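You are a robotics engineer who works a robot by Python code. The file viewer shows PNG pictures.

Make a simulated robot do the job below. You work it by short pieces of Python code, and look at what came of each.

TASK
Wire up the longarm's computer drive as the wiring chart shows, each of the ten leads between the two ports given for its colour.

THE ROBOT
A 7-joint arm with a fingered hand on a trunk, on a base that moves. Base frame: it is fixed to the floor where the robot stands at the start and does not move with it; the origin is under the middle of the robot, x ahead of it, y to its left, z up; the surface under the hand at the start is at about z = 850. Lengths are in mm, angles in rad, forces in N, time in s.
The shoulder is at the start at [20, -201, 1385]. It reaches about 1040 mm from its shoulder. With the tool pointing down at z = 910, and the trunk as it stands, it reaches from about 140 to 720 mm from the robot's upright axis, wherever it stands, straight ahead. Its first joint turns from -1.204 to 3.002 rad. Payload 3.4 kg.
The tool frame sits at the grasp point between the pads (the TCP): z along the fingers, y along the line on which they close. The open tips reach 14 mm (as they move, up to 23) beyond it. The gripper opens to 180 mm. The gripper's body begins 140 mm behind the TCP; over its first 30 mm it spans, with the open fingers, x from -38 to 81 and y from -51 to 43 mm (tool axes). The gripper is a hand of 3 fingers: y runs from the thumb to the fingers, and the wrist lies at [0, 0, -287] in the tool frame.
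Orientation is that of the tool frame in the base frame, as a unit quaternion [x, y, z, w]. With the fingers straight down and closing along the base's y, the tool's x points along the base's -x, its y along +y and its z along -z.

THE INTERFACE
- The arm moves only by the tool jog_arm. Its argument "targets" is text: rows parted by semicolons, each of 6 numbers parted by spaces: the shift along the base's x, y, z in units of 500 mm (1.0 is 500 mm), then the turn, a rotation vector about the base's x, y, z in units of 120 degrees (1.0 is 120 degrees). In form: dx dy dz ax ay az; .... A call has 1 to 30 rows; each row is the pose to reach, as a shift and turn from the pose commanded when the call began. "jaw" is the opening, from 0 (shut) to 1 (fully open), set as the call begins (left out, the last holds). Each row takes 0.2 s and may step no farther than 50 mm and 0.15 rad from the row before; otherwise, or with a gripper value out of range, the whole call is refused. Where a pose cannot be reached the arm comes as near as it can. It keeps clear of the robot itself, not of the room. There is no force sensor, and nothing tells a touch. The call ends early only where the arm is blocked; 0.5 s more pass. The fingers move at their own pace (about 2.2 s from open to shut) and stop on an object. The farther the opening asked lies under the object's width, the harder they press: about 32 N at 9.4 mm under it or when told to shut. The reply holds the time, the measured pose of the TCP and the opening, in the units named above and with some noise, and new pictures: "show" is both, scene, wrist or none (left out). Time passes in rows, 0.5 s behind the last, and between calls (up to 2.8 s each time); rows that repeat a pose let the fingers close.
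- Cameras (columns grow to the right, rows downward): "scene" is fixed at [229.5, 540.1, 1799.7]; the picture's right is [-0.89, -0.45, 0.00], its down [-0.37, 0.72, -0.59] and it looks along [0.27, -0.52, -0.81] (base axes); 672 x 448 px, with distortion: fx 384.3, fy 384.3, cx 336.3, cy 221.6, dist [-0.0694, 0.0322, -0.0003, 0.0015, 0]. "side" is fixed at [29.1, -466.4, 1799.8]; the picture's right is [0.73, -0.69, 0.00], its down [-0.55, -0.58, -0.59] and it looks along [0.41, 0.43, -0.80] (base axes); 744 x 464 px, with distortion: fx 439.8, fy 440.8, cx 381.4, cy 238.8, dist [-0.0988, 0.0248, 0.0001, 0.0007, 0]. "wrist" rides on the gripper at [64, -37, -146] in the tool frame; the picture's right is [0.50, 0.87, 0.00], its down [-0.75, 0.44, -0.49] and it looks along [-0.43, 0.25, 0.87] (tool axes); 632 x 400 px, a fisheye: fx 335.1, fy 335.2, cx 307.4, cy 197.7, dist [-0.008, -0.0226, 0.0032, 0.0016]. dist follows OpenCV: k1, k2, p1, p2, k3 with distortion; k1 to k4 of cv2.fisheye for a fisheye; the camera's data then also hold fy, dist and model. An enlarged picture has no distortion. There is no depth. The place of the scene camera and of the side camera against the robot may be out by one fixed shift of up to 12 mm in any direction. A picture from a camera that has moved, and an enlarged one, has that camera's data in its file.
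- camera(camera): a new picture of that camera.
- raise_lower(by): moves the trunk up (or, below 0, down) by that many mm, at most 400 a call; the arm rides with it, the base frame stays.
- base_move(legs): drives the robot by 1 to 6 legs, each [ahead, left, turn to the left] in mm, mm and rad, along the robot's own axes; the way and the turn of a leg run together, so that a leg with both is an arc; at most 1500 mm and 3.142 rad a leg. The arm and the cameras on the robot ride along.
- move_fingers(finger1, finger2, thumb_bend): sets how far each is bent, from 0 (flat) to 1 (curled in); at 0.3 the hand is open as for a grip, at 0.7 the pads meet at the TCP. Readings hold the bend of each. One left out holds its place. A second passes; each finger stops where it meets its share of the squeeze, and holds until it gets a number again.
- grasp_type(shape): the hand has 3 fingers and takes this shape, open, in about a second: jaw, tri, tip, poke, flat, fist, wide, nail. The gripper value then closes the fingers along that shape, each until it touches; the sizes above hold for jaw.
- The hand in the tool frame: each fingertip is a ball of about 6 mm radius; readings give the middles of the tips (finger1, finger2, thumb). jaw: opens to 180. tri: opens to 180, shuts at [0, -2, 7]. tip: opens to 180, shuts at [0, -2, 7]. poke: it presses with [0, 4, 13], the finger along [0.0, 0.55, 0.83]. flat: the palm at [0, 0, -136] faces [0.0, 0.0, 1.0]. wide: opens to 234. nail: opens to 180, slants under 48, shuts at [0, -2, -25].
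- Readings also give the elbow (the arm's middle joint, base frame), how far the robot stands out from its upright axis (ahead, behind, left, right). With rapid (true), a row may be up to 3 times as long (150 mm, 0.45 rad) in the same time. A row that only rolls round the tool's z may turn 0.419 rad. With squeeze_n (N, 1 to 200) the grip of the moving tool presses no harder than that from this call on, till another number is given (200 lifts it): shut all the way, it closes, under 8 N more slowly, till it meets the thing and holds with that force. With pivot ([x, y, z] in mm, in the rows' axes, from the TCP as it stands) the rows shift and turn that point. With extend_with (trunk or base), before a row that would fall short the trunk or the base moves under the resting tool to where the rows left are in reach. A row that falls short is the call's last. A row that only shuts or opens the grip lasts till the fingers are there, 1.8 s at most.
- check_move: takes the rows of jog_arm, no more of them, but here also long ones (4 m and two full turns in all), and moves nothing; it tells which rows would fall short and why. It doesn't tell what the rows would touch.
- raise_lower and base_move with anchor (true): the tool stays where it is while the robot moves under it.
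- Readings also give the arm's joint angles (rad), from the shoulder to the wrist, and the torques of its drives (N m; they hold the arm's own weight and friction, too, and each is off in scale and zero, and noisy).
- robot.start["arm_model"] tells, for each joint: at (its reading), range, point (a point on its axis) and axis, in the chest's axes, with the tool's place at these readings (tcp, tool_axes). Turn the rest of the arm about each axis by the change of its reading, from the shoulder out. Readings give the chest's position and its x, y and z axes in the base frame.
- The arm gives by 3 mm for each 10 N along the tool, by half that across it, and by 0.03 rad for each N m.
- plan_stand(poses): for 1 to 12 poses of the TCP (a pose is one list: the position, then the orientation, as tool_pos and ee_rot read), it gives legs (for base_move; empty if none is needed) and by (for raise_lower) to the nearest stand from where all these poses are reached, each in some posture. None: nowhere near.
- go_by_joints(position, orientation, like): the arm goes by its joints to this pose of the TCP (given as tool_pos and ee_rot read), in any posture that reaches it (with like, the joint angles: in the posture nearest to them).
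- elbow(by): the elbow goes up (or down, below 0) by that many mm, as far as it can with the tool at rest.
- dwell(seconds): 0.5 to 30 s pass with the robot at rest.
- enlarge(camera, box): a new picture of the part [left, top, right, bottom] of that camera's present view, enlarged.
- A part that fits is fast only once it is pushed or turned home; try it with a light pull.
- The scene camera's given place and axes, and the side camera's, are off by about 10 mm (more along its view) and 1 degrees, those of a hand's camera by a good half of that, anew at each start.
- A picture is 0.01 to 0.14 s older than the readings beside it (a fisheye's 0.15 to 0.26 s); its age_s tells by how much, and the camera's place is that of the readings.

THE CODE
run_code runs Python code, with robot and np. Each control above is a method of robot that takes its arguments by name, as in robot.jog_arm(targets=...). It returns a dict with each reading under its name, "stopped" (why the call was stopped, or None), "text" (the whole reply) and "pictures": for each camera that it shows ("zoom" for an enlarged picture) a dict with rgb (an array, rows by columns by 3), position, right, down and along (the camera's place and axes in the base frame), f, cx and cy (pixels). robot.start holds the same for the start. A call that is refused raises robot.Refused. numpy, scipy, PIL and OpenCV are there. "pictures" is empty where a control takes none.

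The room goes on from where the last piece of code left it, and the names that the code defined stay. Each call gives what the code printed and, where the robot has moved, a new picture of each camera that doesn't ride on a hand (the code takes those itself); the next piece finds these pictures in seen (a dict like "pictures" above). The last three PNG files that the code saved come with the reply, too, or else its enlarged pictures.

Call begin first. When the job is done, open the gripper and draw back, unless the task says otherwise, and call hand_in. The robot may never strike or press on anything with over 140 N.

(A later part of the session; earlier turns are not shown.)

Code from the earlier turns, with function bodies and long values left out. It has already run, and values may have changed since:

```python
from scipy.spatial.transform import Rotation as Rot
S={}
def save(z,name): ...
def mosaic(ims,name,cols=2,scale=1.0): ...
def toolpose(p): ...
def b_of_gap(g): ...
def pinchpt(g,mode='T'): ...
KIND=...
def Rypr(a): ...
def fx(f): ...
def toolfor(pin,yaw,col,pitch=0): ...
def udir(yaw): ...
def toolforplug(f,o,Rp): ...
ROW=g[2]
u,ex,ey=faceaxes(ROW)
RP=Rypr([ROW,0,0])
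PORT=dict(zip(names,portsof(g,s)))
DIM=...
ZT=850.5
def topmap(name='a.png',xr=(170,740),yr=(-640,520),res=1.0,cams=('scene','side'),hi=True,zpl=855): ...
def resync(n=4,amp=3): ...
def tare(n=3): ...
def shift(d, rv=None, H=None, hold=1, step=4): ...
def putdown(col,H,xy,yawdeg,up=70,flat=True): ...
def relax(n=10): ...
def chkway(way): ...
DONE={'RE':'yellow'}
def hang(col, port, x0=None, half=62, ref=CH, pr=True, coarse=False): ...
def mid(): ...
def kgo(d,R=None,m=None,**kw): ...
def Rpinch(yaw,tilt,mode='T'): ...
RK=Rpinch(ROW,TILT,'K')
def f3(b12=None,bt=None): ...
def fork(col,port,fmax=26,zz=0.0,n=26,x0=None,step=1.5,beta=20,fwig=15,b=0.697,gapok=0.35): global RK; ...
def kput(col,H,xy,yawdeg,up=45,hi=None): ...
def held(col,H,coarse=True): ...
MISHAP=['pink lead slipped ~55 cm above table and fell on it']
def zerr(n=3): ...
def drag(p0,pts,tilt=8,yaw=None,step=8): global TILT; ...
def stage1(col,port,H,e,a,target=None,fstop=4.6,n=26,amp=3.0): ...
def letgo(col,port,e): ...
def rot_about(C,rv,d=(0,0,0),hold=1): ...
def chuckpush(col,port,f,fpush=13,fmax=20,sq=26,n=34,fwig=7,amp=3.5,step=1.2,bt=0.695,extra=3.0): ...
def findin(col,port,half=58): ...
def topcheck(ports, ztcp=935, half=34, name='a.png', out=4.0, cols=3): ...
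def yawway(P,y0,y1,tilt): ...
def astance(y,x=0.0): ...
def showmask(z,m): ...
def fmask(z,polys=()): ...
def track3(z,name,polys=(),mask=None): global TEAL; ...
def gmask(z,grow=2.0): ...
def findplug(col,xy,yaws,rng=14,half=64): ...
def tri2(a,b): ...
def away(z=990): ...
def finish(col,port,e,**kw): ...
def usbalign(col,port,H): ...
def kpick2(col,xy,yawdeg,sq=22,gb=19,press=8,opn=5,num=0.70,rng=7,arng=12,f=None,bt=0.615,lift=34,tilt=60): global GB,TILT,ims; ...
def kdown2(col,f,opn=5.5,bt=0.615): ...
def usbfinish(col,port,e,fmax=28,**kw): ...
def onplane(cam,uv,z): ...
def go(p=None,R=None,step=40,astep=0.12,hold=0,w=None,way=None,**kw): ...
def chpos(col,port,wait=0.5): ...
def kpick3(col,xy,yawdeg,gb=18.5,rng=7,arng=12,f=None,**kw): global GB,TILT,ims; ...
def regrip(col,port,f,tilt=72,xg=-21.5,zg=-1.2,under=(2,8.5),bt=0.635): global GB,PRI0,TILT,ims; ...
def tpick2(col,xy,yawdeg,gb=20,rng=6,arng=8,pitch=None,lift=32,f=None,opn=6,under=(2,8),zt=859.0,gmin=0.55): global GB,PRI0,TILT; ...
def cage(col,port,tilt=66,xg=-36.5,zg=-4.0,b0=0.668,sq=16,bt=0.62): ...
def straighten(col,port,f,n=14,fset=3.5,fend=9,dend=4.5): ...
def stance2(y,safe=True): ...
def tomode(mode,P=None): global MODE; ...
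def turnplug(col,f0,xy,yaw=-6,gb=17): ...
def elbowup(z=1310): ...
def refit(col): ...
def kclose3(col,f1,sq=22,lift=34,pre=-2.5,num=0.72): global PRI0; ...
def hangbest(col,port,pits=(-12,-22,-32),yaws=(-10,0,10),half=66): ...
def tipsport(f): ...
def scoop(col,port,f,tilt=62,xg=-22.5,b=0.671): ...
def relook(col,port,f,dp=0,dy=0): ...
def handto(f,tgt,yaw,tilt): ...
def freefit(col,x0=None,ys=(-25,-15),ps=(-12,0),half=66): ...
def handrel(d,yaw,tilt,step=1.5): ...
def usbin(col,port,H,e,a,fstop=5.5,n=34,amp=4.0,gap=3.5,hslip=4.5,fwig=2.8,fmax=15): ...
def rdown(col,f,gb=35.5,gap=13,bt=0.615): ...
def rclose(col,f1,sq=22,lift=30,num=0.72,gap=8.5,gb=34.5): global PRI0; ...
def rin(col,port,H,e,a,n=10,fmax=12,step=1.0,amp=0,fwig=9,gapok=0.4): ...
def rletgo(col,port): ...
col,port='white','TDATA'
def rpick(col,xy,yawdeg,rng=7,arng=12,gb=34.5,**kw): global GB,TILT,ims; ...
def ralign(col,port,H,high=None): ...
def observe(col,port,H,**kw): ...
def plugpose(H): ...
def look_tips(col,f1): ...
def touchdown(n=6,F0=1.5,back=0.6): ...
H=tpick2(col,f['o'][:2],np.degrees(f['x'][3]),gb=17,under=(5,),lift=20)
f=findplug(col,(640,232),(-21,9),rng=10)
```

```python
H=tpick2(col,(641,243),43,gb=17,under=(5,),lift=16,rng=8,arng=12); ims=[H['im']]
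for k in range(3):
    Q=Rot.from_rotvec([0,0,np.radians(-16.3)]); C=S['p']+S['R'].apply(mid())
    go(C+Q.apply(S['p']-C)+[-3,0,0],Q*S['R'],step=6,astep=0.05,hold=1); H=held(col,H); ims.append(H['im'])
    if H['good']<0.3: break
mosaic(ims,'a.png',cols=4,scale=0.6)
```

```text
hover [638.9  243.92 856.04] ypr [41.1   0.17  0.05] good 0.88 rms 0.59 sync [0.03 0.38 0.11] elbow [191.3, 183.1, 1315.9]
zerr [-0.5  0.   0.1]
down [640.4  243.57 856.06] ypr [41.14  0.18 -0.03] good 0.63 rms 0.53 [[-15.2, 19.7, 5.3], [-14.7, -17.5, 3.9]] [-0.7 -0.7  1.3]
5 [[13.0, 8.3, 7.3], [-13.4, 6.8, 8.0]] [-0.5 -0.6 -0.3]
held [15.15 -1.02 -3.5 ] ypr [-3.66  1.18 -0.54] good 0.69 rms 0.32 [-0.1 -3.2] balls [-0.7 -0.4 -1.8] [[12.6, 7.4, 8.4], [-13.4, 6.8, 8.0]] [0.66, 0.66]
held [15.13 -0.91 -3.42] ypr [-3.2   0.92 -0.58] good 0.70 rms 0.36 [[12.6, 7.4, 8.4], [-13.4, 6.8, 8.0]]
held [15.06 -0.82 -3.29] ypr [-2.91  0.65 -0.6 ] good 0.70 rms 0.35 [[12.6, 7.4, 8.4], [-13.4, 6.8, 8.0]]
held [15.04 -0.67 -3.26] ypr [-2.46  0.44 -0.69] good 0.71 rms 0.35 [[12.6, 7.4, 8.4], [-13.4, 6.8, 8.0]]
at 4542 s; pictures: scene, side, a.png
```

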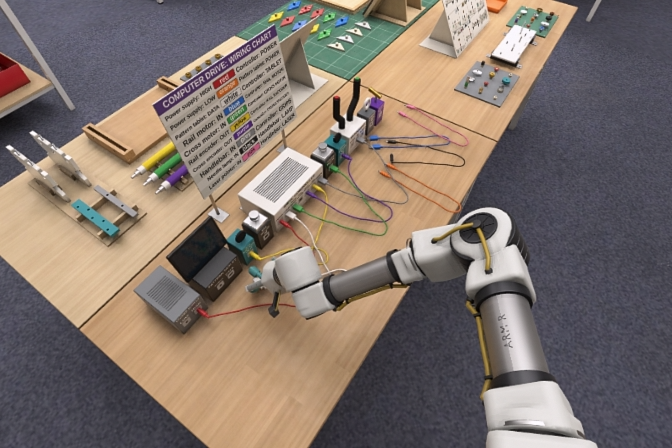

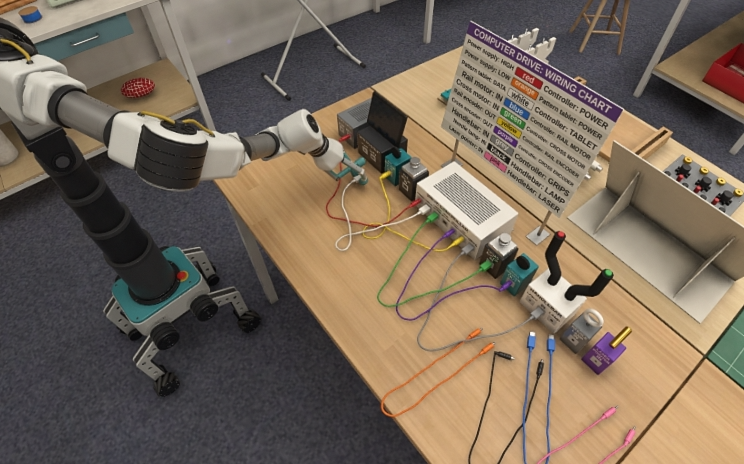

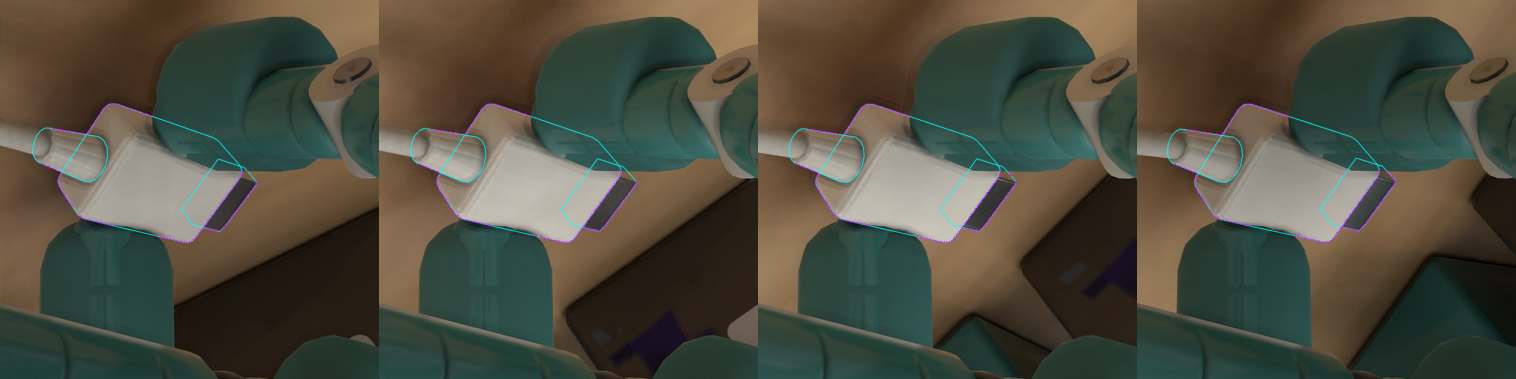

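```python
MISHAP.pop()
H0=H
P,R=toolforplug({**H,'R':H['R']},[575,235,ZT+16],Rypr([np.radians(-25),0,0])); go(P,R,step=10,astep=0.06,hold=1)
putdown(col,H,(612,215),-24,up=45); go(hold=1,squeeze_n=20); f=findplug(col,(612,217),(-24,0,24),rng=12); print('laid',fx(f)); save(f['im'],'b.png')
```

```text
laid [620.23 231.02 856.02] ypr [41.27 -0.04  0.08] good 0.42 rms 0.36
at 4549 s; pictures: scene, side, b.png
```

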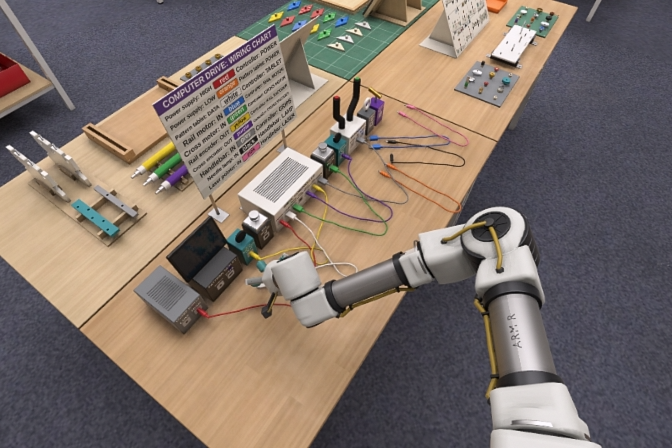

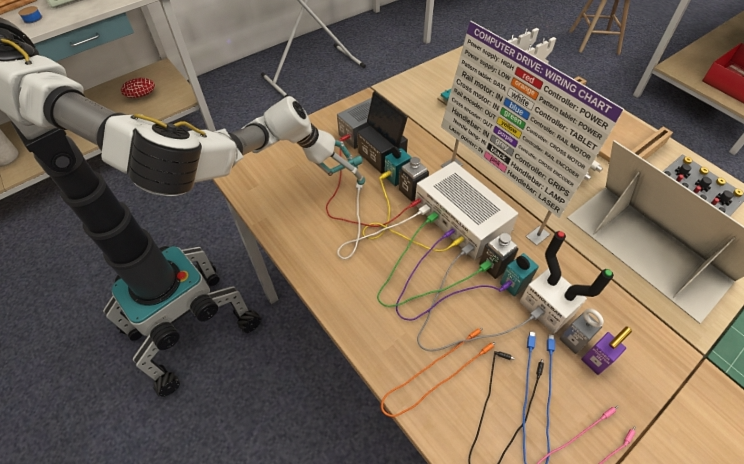

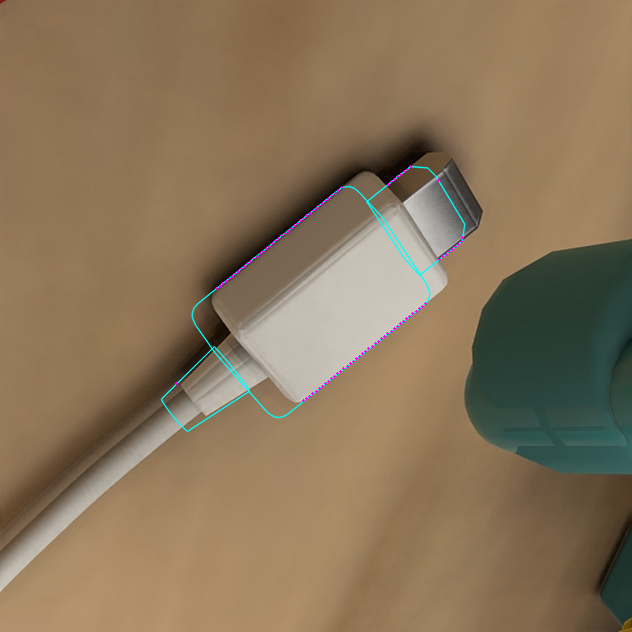

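```python
H=kpick3(col,(623,233),41,gb=20,rng=6,arng=8,sq=27,num=0.74)
```

```text
would fall short: row 2, 3 (row 2: the arm can't take that pose from this posture; short by 51.0 mm and 0.576 rad; another posture of the arm reaches the last pose; with extend_with the robot looks for a place from which the rows are in reach)
Traceback (most recent call last):
  File "code315", line 1, in <module>
    H=kpick3(col,(623,233),41,gb=20,rng=6,arng=8,sq=27,num=0.74)
  File "code233", line 21, in kpick3
    f=f or khover(col,xy,yawdeg,rng=rng,arng=arng); ims=[f['im']]
           ~~~~~~^^^^^^^^^^^^^^^^^^^^^^^^^^^^^^^^^
  File "code100", line 10, in khover
    if not t.startswith('every'): print(t); raise Exception('reach')
                                            ^^^^^^^^^^^^^^^^^^^^^^^^
Exception: reach
at 4559 s; pictures: scene, side
```

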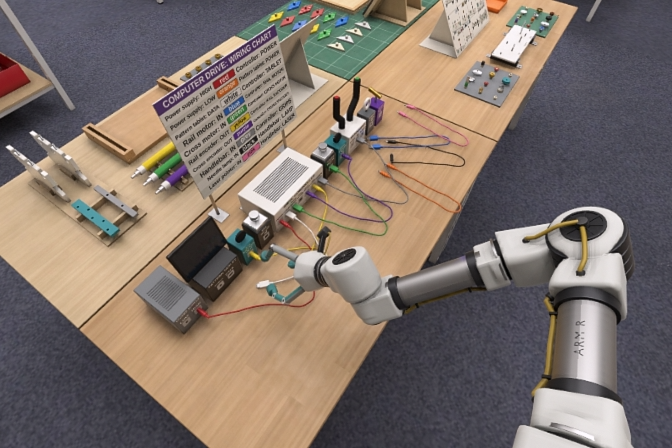

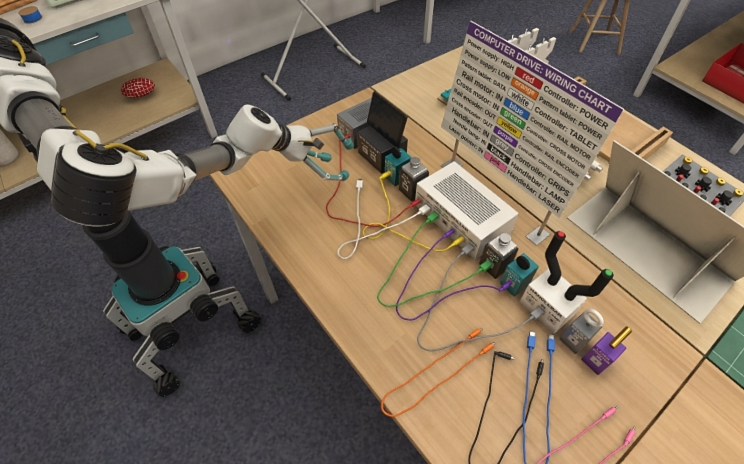

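```python
stance2(660)
TILT=np.radians(60); GB=20; S['gw']=None
def kreach(xy,yawdeg):
    yaw=np.radians(yawdeg); o=np.array([xy[0],xy[1],ZT+6]); P,R=toolfor(o-GB*udir(yaw)+[0,0,80],yaw,col); R2=Rpinch(ROW,TILT,'K')
    return chkway([(P,R),(P-[0,0,80],R),(P-[0,0,40],R),(PORT[port]-60*u,R2),(PORT[port]-20*u,R2)])
print(kreach((623,233),41),S['last']['elbow'],S['last']['joint angles'])
```

```text
base [2.1, 661.6, 0.002] tool [548.1, 161.1, 1002.6] elbow [34.4, 70.0, 1360.1]
every row is in reach [33.6, 68.6, 1358.0] [0.944, 1.618, -1.587, 2.077, 0.269, -0.56, -1.74]
at 4570 s; pictures: scene, side
```

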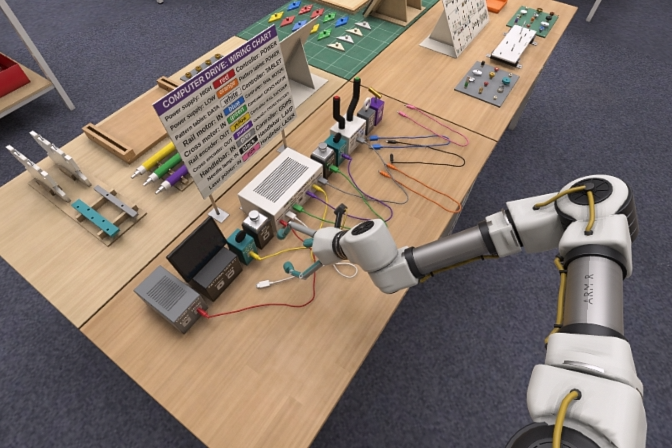

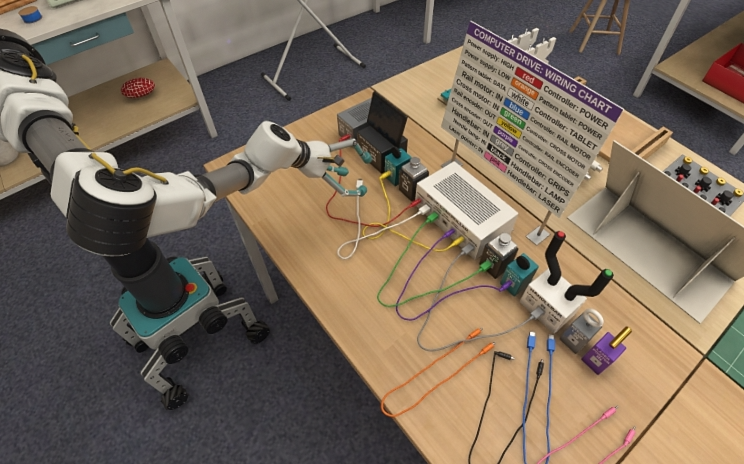

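```python
H=kpick3(col,(623,233),41,gb=20,rng=7,arng=8,sq=27,num=0.74)
```

```text
hover [622.15 233.02 856.03] ypr [41.25  0.16 -0.03] good 0.89 rms 0.41 sync [ 0.12 -0.24  0.51] elbow [86.0, 132.9, 1169.1]
down [624.1  232.57 856.05] ypr [41.4   0.22  0.06] good 0.88 rms 0.52 [[-21.6, -18.4, 2.1], [-23.5, 19.7, 2.6]]  -3.1
[[17.4, 10.6, 7.0], [-16.8, 9.1, 6.7]] [ 0.9  1.1 -0.5] -0.3 -0.6 -2.9 tips [[-21.7, -15.4, 3.1], [-21.3, 18.6, 2.0]] g 0.66 [ 0.4  0.7 -0.4]
[[11.8, 1.0, 6.1], [-12.7, 2.4, 6.9]] [ 0.4  0.9 -0.3]
[[11.8, 1.0, 6.1], [-12.7, 2.4, 6.9]]
held [23.02  0.18  3.67] ypr [ 0.77  0.4  -0.97] good 0.69 rms 0.37 tips in plug [[-20.2, -11.8, 3.0], [-19.8, 12.8, 1.8]] [[11.8, 1.0, 6.1], [-12.7, 2.4, 6.9]]
at 4598 s; pictures: scene, side, a.png
```

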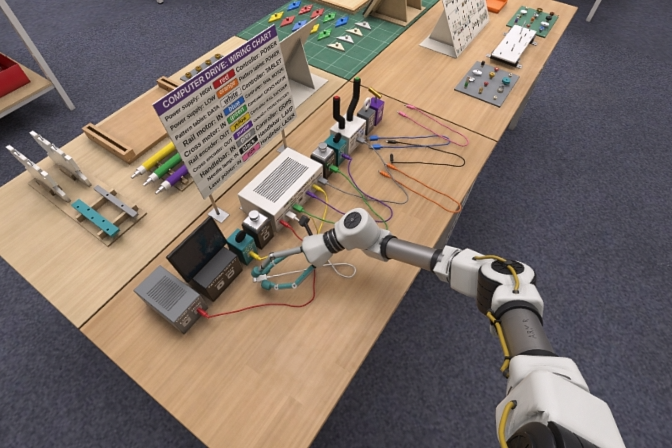

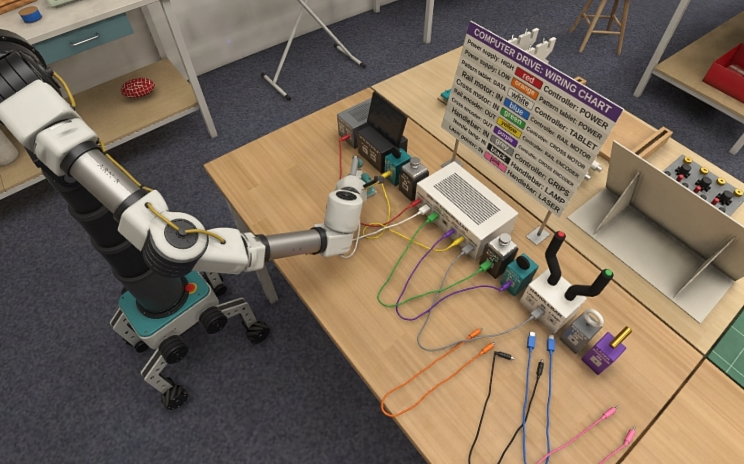

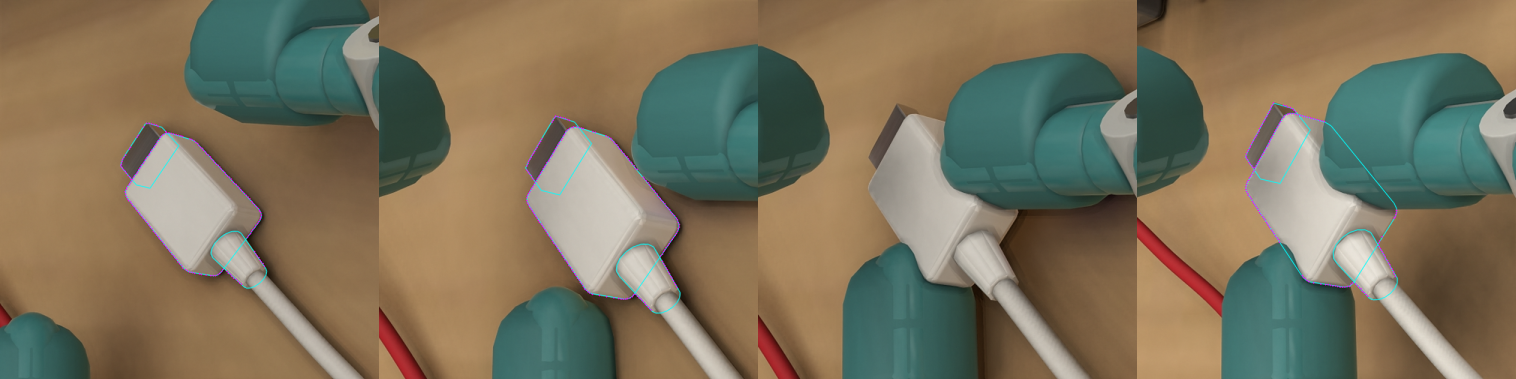

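```python
H,e,a=usbalign(col,port,H); print(S['last']['elbow'],S['last']['fingertips'])
```

```text
e [-17.5    0.58  -0.23] ang [ 0.4 -0.5 -1.3] hand 22.9 [-0.3  3.9] [ 1.1 -0.2] g 0.72 ncc 0.91 F [ 0.6  0.  -0.2]
e [-9.84  0.26  0.34] ang [ 0.5 -0.6 -1.3] hand 22.9 [-0.2  3.9] [ 1.1 -0.3] g 0.73 ncc 0.90 F [-1.7 -0.1  1. ]
e [-4.82  0.23 -0.36] ang [ 0.5 -0.5 -1.4] hand 22.8 [-0.3  3.9] [ 1.1 -0.2] g 0.72 ncc 0.83 F [0.2 0.2 0.3]
e [-2.64 -0.15 -0.16] ang [ 0.5 -0.5 -1.4] hand 22.9 [-0.3  3.9] [ 1.1 -0.2] g 0.72 ncc 0.88 F [ 1.2  0.2 -0.2]
e [-2.71 -0.58  0.74] ang [-0.   0.1 -0.6] hand 22.8 [-0.3  3.9] [ 1.1 -0.2] g 0.73 ncc 0.90 F [0.9 0.2 0.1]
e [-2.65  0.48 -0.16] ang [-0.   0.1  0.1] hand 22.8 [-0.3  3.9] [ 1.1 -0.1] g 0.74 ncc 0.86 F [ 1.1  0.1 -0. ]
[112.4, 133.6, 1170.9] [[11.8, 1.0, 6.1], [-12.7, 2.4, 6.9], [-0.4, -27.4, 7.0]]
at 4612 s; pictures: scene, side, c.png
```

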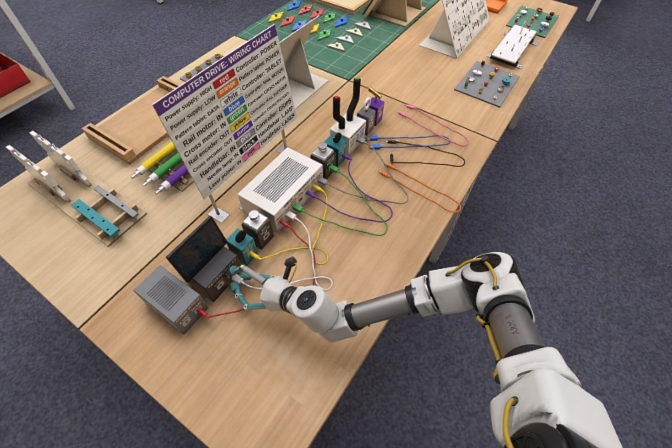

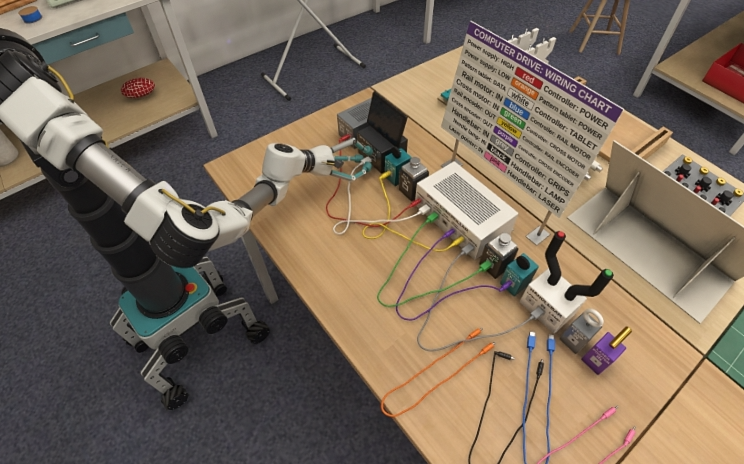

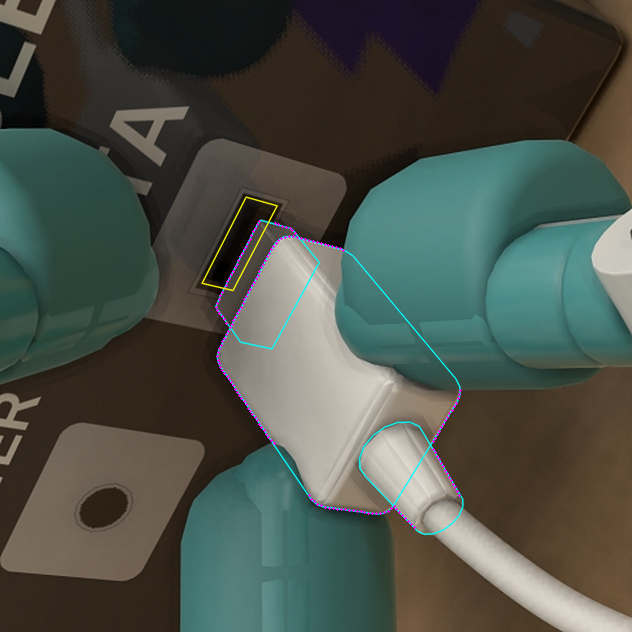

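```python
f3(None,0.638); shift([0.9,-0.3,0.1]); tare(2); H,e,a=observe(col,port,H); print(S['last']['fingertips'])
def bin_(col,port,H,e,a,n=10,fmax=12,step=1.3,amp=0,fwig=7,gap=3.5,hmin=15):
    l=DIM[KIND[col]]['l']; s_=''; H['pri']=(H['at'][0],H['at'][1],0.5,0.8); k=0; yw=0
    for i in range(n):
        L=H['x'][0]+l; F=H['F'][0]
        if e[0]<0.3 and F<3.5: d=[1.0,-0.6*e[1],-0.6*e[2]]
        else:
            on=amp>0 and F>fwig; w=amp*(1 if k%2==0 else -1)*on; k+=on; da=np.radians([(w-yw)-0.4*(a[0]-yw),np.clip(0.6*(0-a[1]),-2,2)]); yw=w
            d=[step,-da[0]*L,da[1]*L]; H['x'][3:5]+=0.6*da
        shift(d); H,e,a=observe(col,port,H,pin=e[0]<-1.5,coarse=False,pr=False,wait=0); F=H['F'][0]
        s_+=' [%.1f %.1f %.1f a%.0f,%.0f,%.0f h%.1f z%.1f F%.1f]'%(*e,*a,H['x'][0],H['at'][1],F)
        if e[0]>l-gap or F>fmax or H['good']<0.3 or abs(a[0])>9 or abs(a[1])>7 or H['x'][0]<hmin: break
        if e[0]<0.3 and F>6: print('MISSED'); break
    if yw: shift([0,np.radians(yw)*(H['x'][0]+l),0]); H,e,a=observe(col,port,H,pin=False)
    print(s_,S['last']['fingertips'],'g %.2f ncc %.2f'%(H['good'],H['ncc'])); save(H['im'],'a.png'); return H,e,a
H,e,a=bin_(col,port,H,e,a,n=10,fmax=9,hmin=19)
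```

```text
e [-0.56 -0.07 -0.5 ] ang [0.1 0.1 0.2] hand 22.8 [-0.3  3.9] [ 1.1 -0.1] g 0.73 ncc 0.87 F [ 1.  -0.  -0.5]
[[11.8, 1.0, 6.1], [-12.7, 2.4, 6.9], [0.2, -21.9, 7.0]]
 [-0.2 0.0 -0.6 a0,-0,0 h22.9 z3.9 F2.8] [0.4 0.1 -0.2 a-0,0,0 h22.8 z3.9 F1.6] [0.8 0.3 -0.5 a-0,0,0 h22.7 z3.9 F2.9] [0.8 -0.1 0.4 a1,-1,-1 h22.3 z3.8 F3.2] [1.1 -0.1 0.3 a-0,-0,-0 h22.3 z3.8 F5.9] [1.8 -0.1 0.4 a0,-0,-1 h22.0 z3.7 F7.4] [2.4 -0.1 0.3 a0,-1,-1 h21.6 z3.5 F5.3] [3.1 -0.0 0.2 a0,-0,-1 h21.5 z3.5 F9.7] [[12.0, 2.2, 5.3], [-13.1, 3.2, 8.0], [0.2, -21.9, 7.0]] g 0.68 ncc 0.84
at 4620 s; pictures: scene, side, a.png
```

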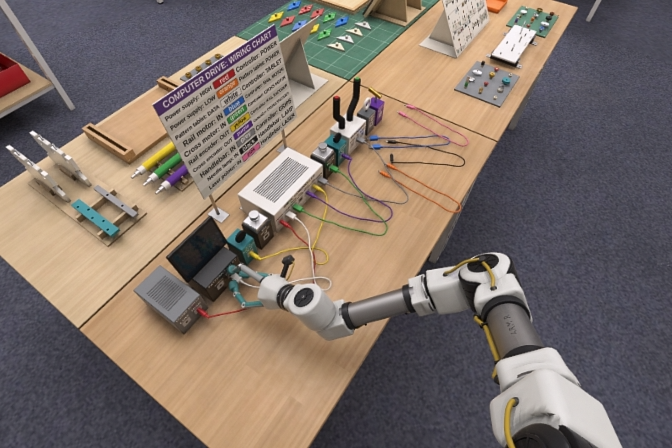

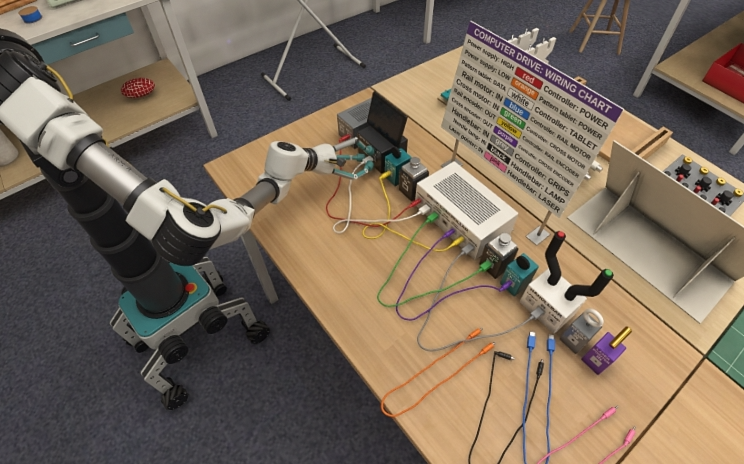

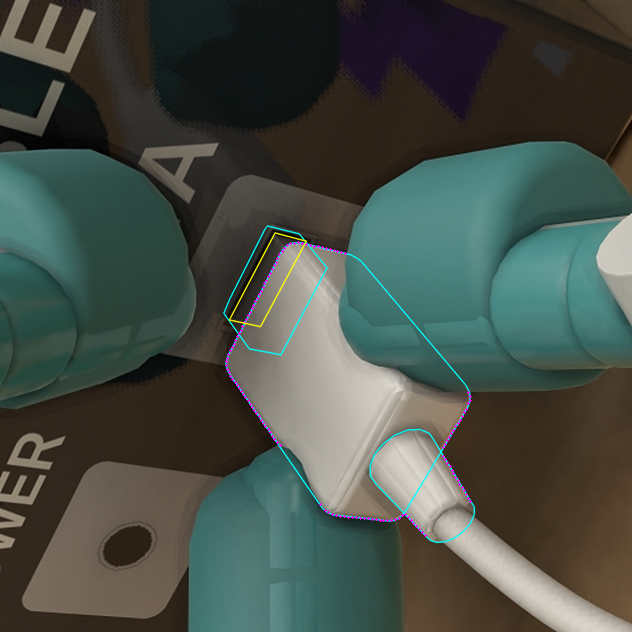

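```python
H,e,a=bin_(col,port,H,e,a,n=8,fmax=15,hmin=17.5,amp=1.3,fwig=7,gap=2.5)
```

```text
e [7.04 0.05 0.09] ang [-0.3  1.8 -0.8] hand 19.3 [-0.6  2.8] [0.8 1.6] g 0.67 ncc 0.77 F [12.6  1.1 -1.4]
 [3.0 -0.1 0.4 a0,-1,-1 h21.3 z3.4 F9.8] [3.8 0.0 0.2 a0,-0,-1 h20.9 z3.2 F11.7] [3.9 -0.0 0.3 a0,-1,-1 h20.8 z3.1 F11.7] [4.6 0.0 0.2 a-1,-1,-1 h20.1 z2.8 F14.4] [4.7 -0.0 0.2 a1,1,-1 h18.7 z2.8 F13.9] [6.9 0.0 0.2 a-0,0,-1 h19.0 z2.8 F11.0] [[12.0, 2.7, 6.6], [-12.9, 4.1, 6.9], [0.1, -20.7, 8.3]] g 0.67 ncc 0.77
at 4625 s; pictures: scene, side, a.png
```

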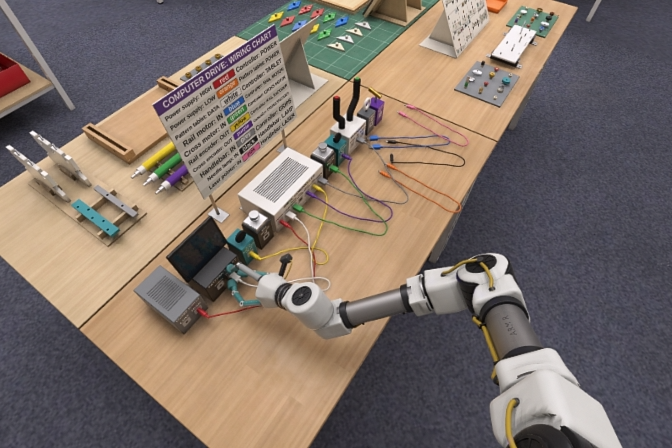

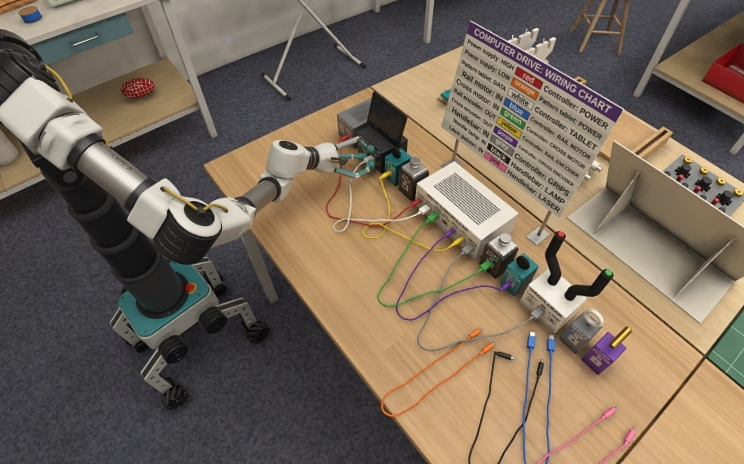

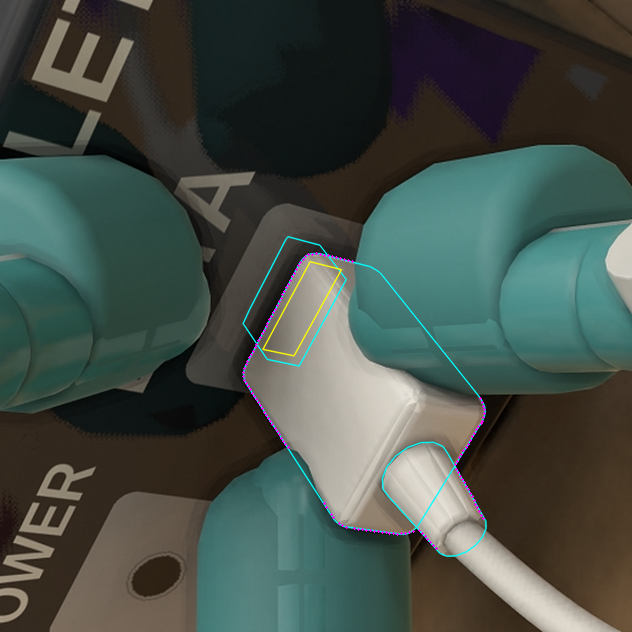

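```python
f=usbfinish(col,port,e,fmax=20)
```

```text
depth 7.3 ang [-0.2 -0.6 -1.1] tips [[-38.7, -15.2, -1.6], [-39.2, 14.9, -0.9], [-24.1, -0.3, 36.5]] g 0.93 ncc 0.92 F [-2.5 -1.2 -0.6]
[d7.6 a0,0 m-39,-0.6,0.4 F0 g0.7] [d7.6 a1,0 m-38,-0.6,0.4 F3 g0.7] [d7.4 a1,-1 m-34,1.2,0.0 F2 g0.6] [d7.4 a1,-1 m-36,0.1,0.5 F4 g0.6] [d7.5 a1,-1 m-35,0.6,0.1 F7 g0.6] [d8.5 a-2,1 m-35,-0.3,0.2 F8 g0.6] [d8.6 a-0,-3 m-33,0.5,-0.2 F11 g0.7] [d9.1 a0,1 m-34,0.7,1.6 F13 g0.6] [d9.2 a-1,3 m-30,-7.9,0.6 F4 g0.7] [d10.5 a-5,10 m-26,-1.3,-6.4 F2 g0.5] depth 7.6 ang [5.9 3.6 0.4] tips [[-37.7, -13.1, 2.8], [-34.1, 21.4, 1.8], [-23.4, 3.1, 41.9]] g 0.74 ncc 0.93 F [ 0.8  0.3 -0.1]
GAP 1.5
at 4657 s; pictures: scene, side, a.png
```

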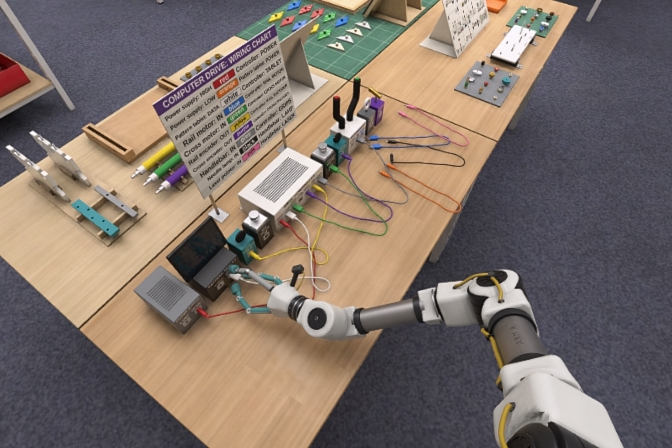

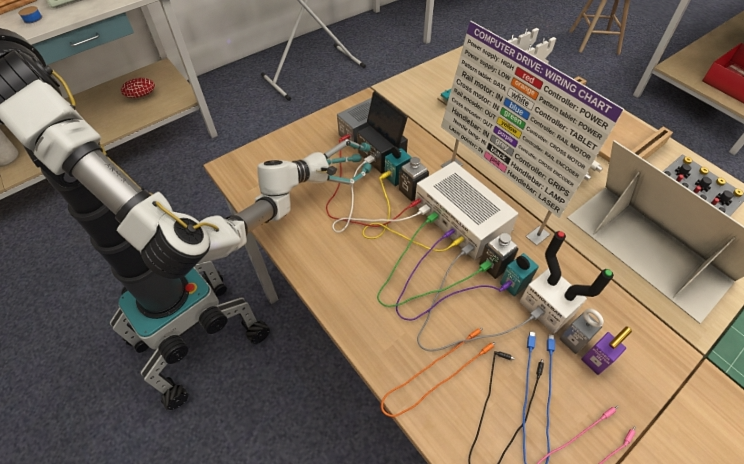

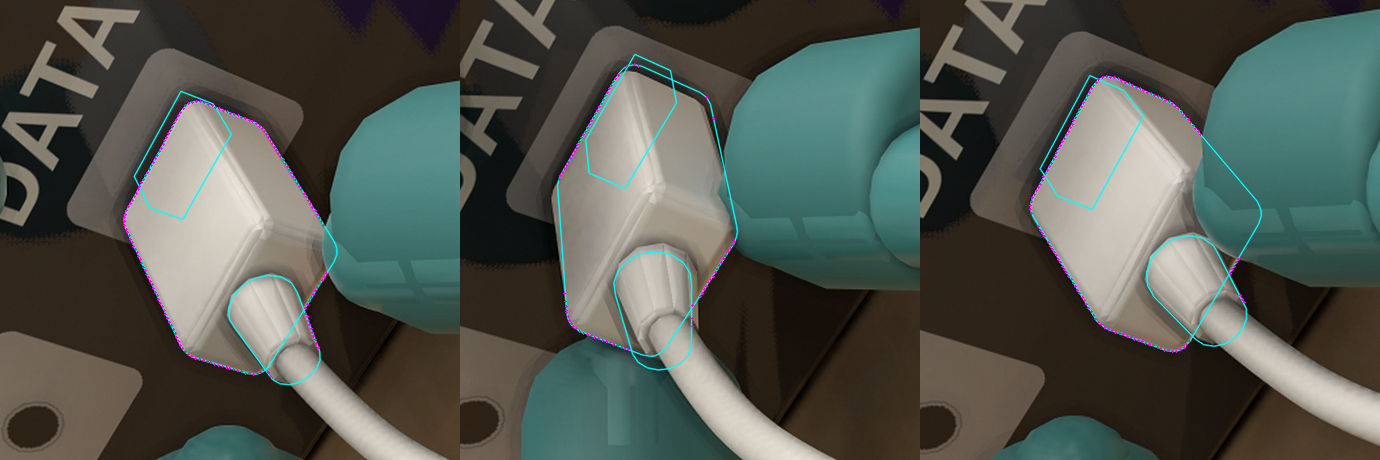

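```python
f3(0.63); shift([-10,0,5]); f=findin(col,port); save(f['im'],'b.png')
```

```text
depth 7.6 ang [6.1 3.4 0.5] tips [[-47.8, -14.0, 5.3], [-43.6, 23.4, 4.7], [-33.2, 3.9, 45.3]] g 0.83 ncc 0.95 F [ 0.   0.2 -0.1]
GAP 1.4
at 4660 s; pictures: scene, side, b.png
```

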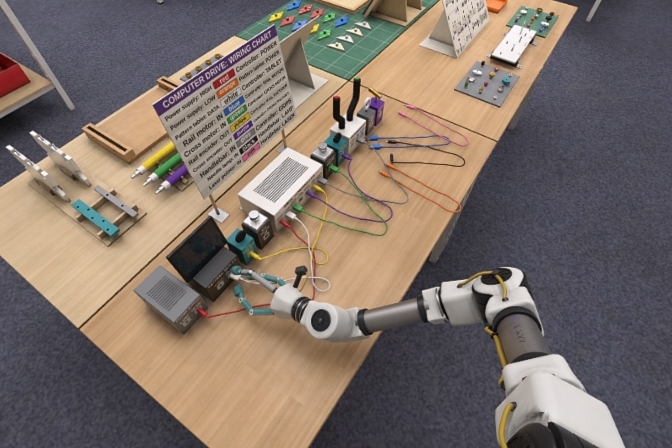

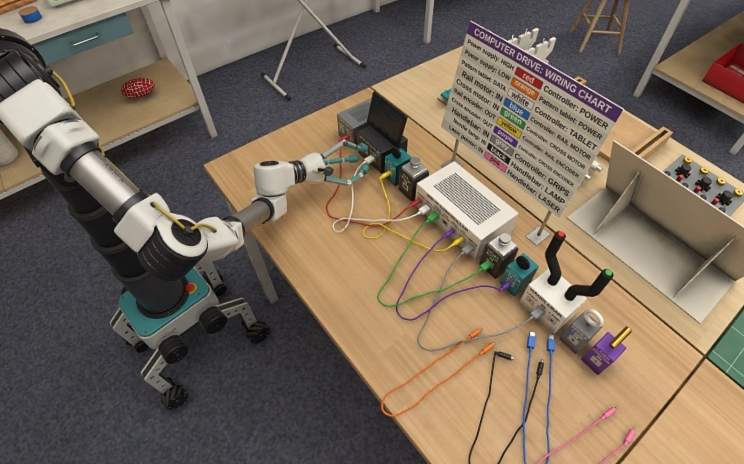

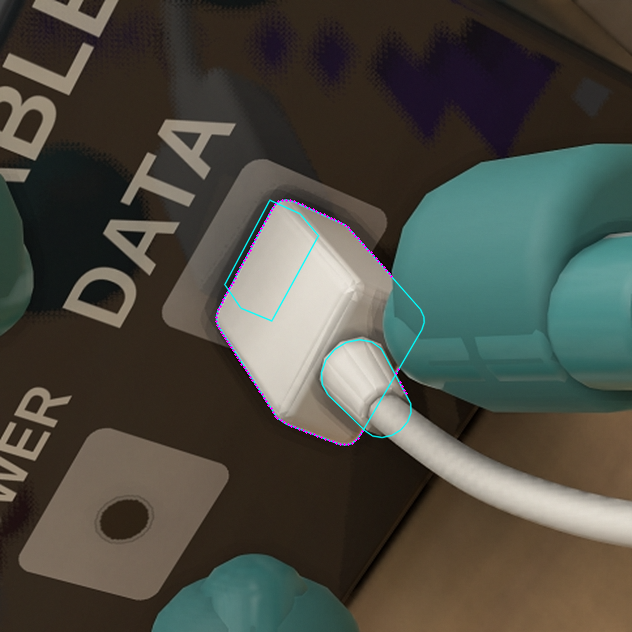

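```python
def bseat(col,port,x0=None,h=23.0,fmax=12.5,n=12,sq=24,opn=9,bt=0.66,tilt=65,amp=1.2):
    global RK
    w=DIM[KIND[col]]['w']; l=DIM[KIND[col]]['l']; x0=np.array(S['hx'] if x0 is None else x0,float); RK=Rpinch(ROW,np.radians(tilt),'K'); m=pinchpt(w-3); ims=[]
    f3(b_of_gap(w+opn),bt); kgo([x0[0]-46,0,6],m=m,step=10,hold=1); resync(); f=hang(col,port,x0,half=58,coarse=True)
    def to(f,d):
        tp,tR=toolpose(f['z']); shift(np.array(d)-RP.inv().apply(tp+tR.apply(m)-f['X']))
    ry=lambda f:(f['x'][:3]+Rypr(f['x'][3:]).apply([-h,0,0]))
    to(f,[x0[0]-h,0.5*ry(f)[1],0.5]); f=hang(col,port,half=58); to(f,[x0[0]-h,0.3*ry(f)[1],0.5]); tare(2); ims.append(f['im'][100:560,100:560])
    go(hold=1,squeeze_n=sq); f3(0.74); wy=0; hit=0
    for i in range(n):
        f=hang(col,port,half=58,coarse=i==0,pr=False); F=f['F']; t=f['tips'][:2].mean(0); print('[d%.1f a%.0f,%.0f m%.0f,%.1f,%.1f F%.0f g%.1f]'%(f['depth'],*f['ang'][:2],*t,F[0],f['good']),end=' ')
        hit+=f['depth']>l-0.35 and F[0]>8
        if F[0]>fmax or hit>=2 or t[0]>-15: break
        ea=np.radians(f['ang'][:2])*(h+l*0.5); w2=(amp if wy<=0 else -amp)*0.5*(F[0]>6)
        shift([1.4,w2-wy+np.clip(0.6*ea[0],-1,1),np.clip(-0.6*ea[1],-1,1)]); wy=w2
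    ims.append(f['im'][100:560,100:560])
    if wy: shift([0,-wy,0])
    relax(14); f3(b_of_gap(w+opn)); shift([-22,0,6],step=6); f=findin(col,port); ims.append(f['im'][100:560,100:560]); mosaic(ims,'a.png',cols=3); return f
f=bseat(col,port)
```

```text
depth 7.4 ang [6.2 3.5 0.4] tips [[-46.9, -16.2, 0.0], [-43.7, 25.8, -0.5], [-36.4, 4.8, 25.5]] g 0.98 ncc 0.92 F [-1.   0.5  1. ]
depth 7.3 ang [6.3 3.5 0.6] tips [[-24.7, -20.1, -5.0], [-21.6, 21.9, -5.7], [-14.3, 1.0, 20.4]] g 0.93 ncc 0.87 F [1.  0.8 0.3]
[d10.4 a9,-6 m-25,3.5,6.2 F0 g0.1] [d10.8 a7,-6 m-25,3.3,7.3 F3 g0.2] [d11.1 a7,-6 m-24,3.4,8.0 F2 g0.2] [d11.1 a6,-7 m-24,3.5,8.5 F3 g0.2] [d11.2 a6,-10 m-23,3.7,9.0 F3 g0.2] [d11.2 a7,-7 m-23,4.0,7.8 F6 g0.2] [d11.2 a7,-5 m-22,3.3,6.8 F8 g0.2] [d10.9 a7,-1 m-21,3.9,6.7 F7 g0.2] [d10.7 a5,1 m-20,3.1,6.3 F7 g0.2] [d10.7 a4,0 m-19,2.6,7.1 F6 g0.2] [d10.4 a4,1 m-18,3.3,7.2 F12 g0.2] [d10.4 a4,1 m-18,3.5,7.0 F15 g0.2] depth 7.7 ang [-3.5  2.1  0. ] tips [[-39.1, -13.9, 7.7], [-42.5, 28.2, 6.5], [-30.4, 7.9, 32.6]] g 0.74 ncc 0.94 F [-1.8  0.   0.8]
GAP 1.3
at 4690 s; pictures: scene, side, a.png
```

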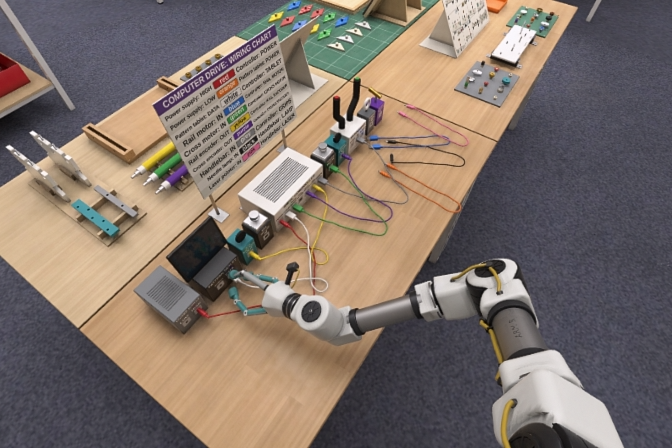

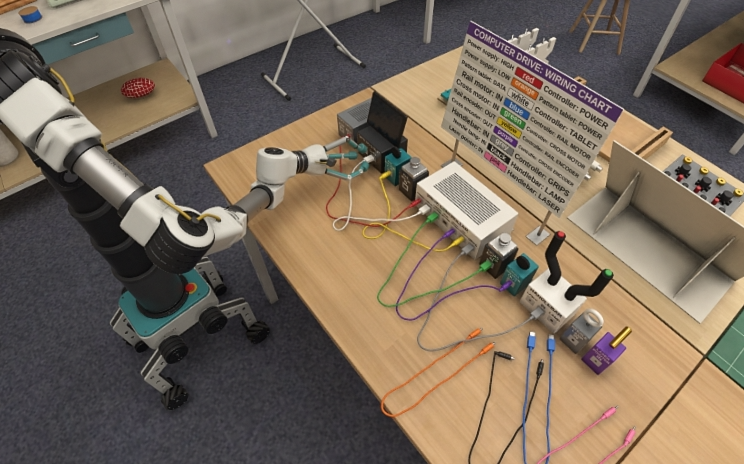

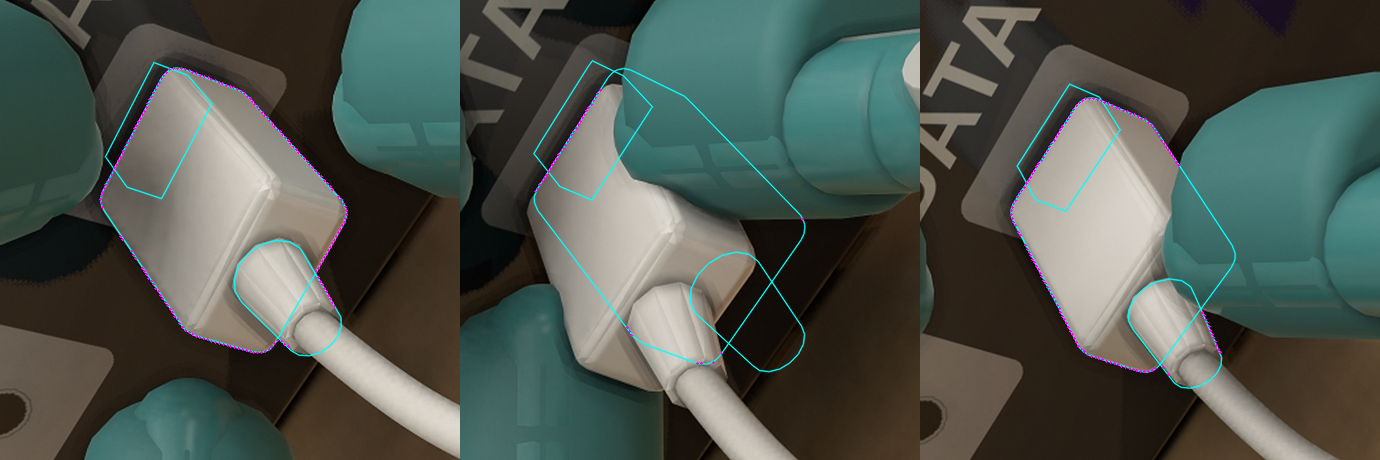

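```python
f=fork(col,port,fmax=12.5,fwig=99,n=14,step=1.4,zz=1.2,beta=25)
```

```text
depth 7.7 ang [-3.2  2.1 -0.1] tips [[-39.0, -18.3, -1.6], [-41.6, 11.9, -0.8], [-24.0, -1.9, 35.0]] g 1.00 ncc 0.92 F [-2.1 -0.2  0.6]
[d7.8 a-4,2 m-37,0.2,0.8 F0 g0.7] [d7.8 a-4,2 m-38,-0.0,0.5 F1 g0.6] [d7.8 a-3,1 m-36,0.7,0.1 F4 g0.7] [d7.9 a-1,0 m-34,-1.0,1.0 F6 g0.6] [d8.3 a1,1 m-35,1.1,1.5 F7 g0.6] [d8.2 a-1,1 m-34,-0.4,1.5 F7 g0.6] [d8.5 a-1,-1 m-35,-0.0,0.6 F10 g0.6] [d8.5 a-0,-3 m-32,1.2,0.9 F11 g0.6] [d8.4 a0,-3 m-33,0.8,0.3 F14 g0.7] depth 8.9 ang [ 0.8 -0.2 -0.8] tips [[-44.5, -14.5, 6.0], [-44.4, 20.0, 6.2], [-27.3, 0.9, 42.9]] g 0.88 ncc 0.94 F [-1.  -0.2  0.1]
GAP 0.2
at 4712 s; pictures: scene, side, a.png
```

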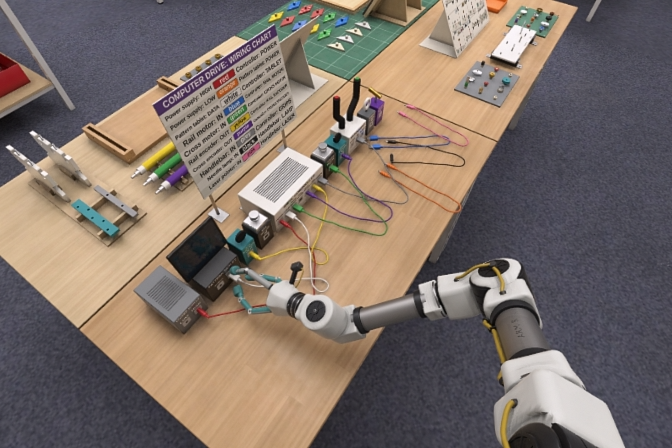

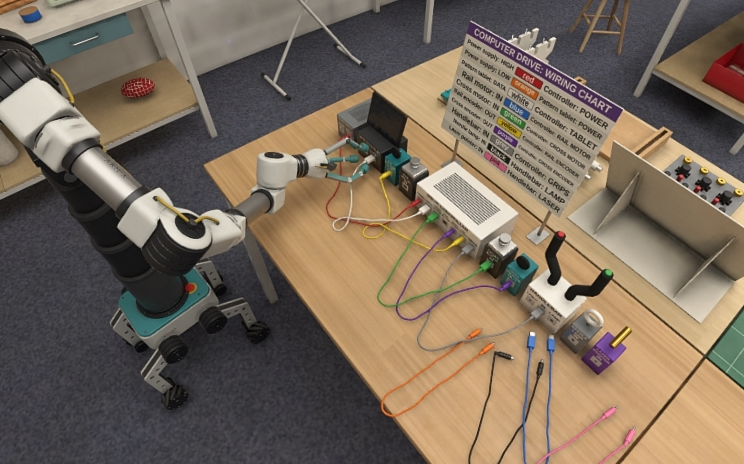

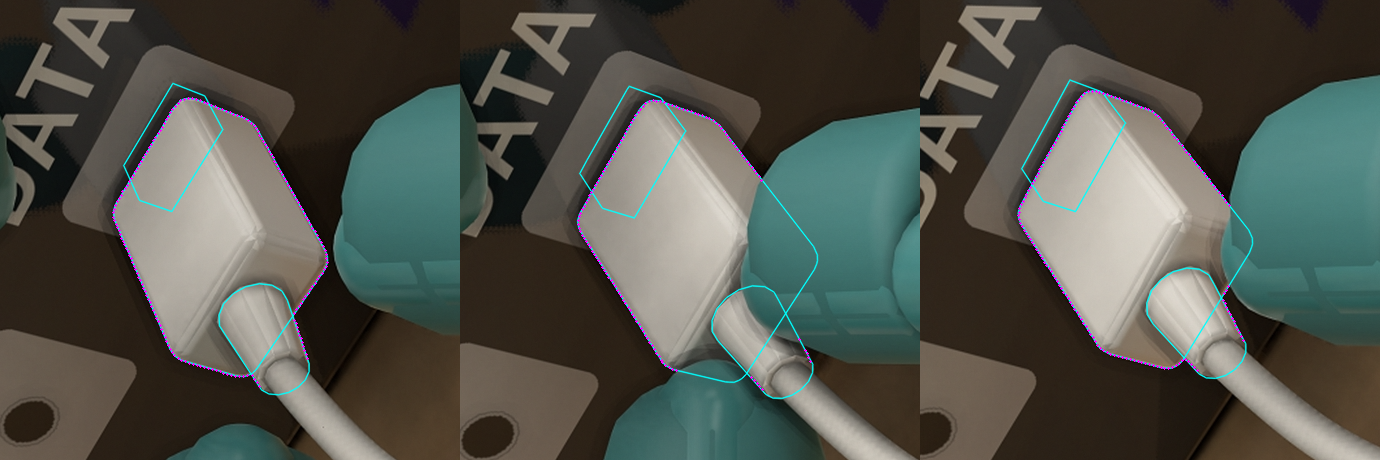

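```python
DONE['TDATA']='white'
shift([-25,0,35],step=10); go(S['p']+[-30,0,60]); tomode('T'); elbowup()
topmap('a.png',(200,720),(-760,-80),0.7,cams=('side',))
topmap('b.png',(260,760),(-100,620),0.7,cams=('scene',))
```

```text
at 4729 s; pictures: scene, side, a.png, b.png
```

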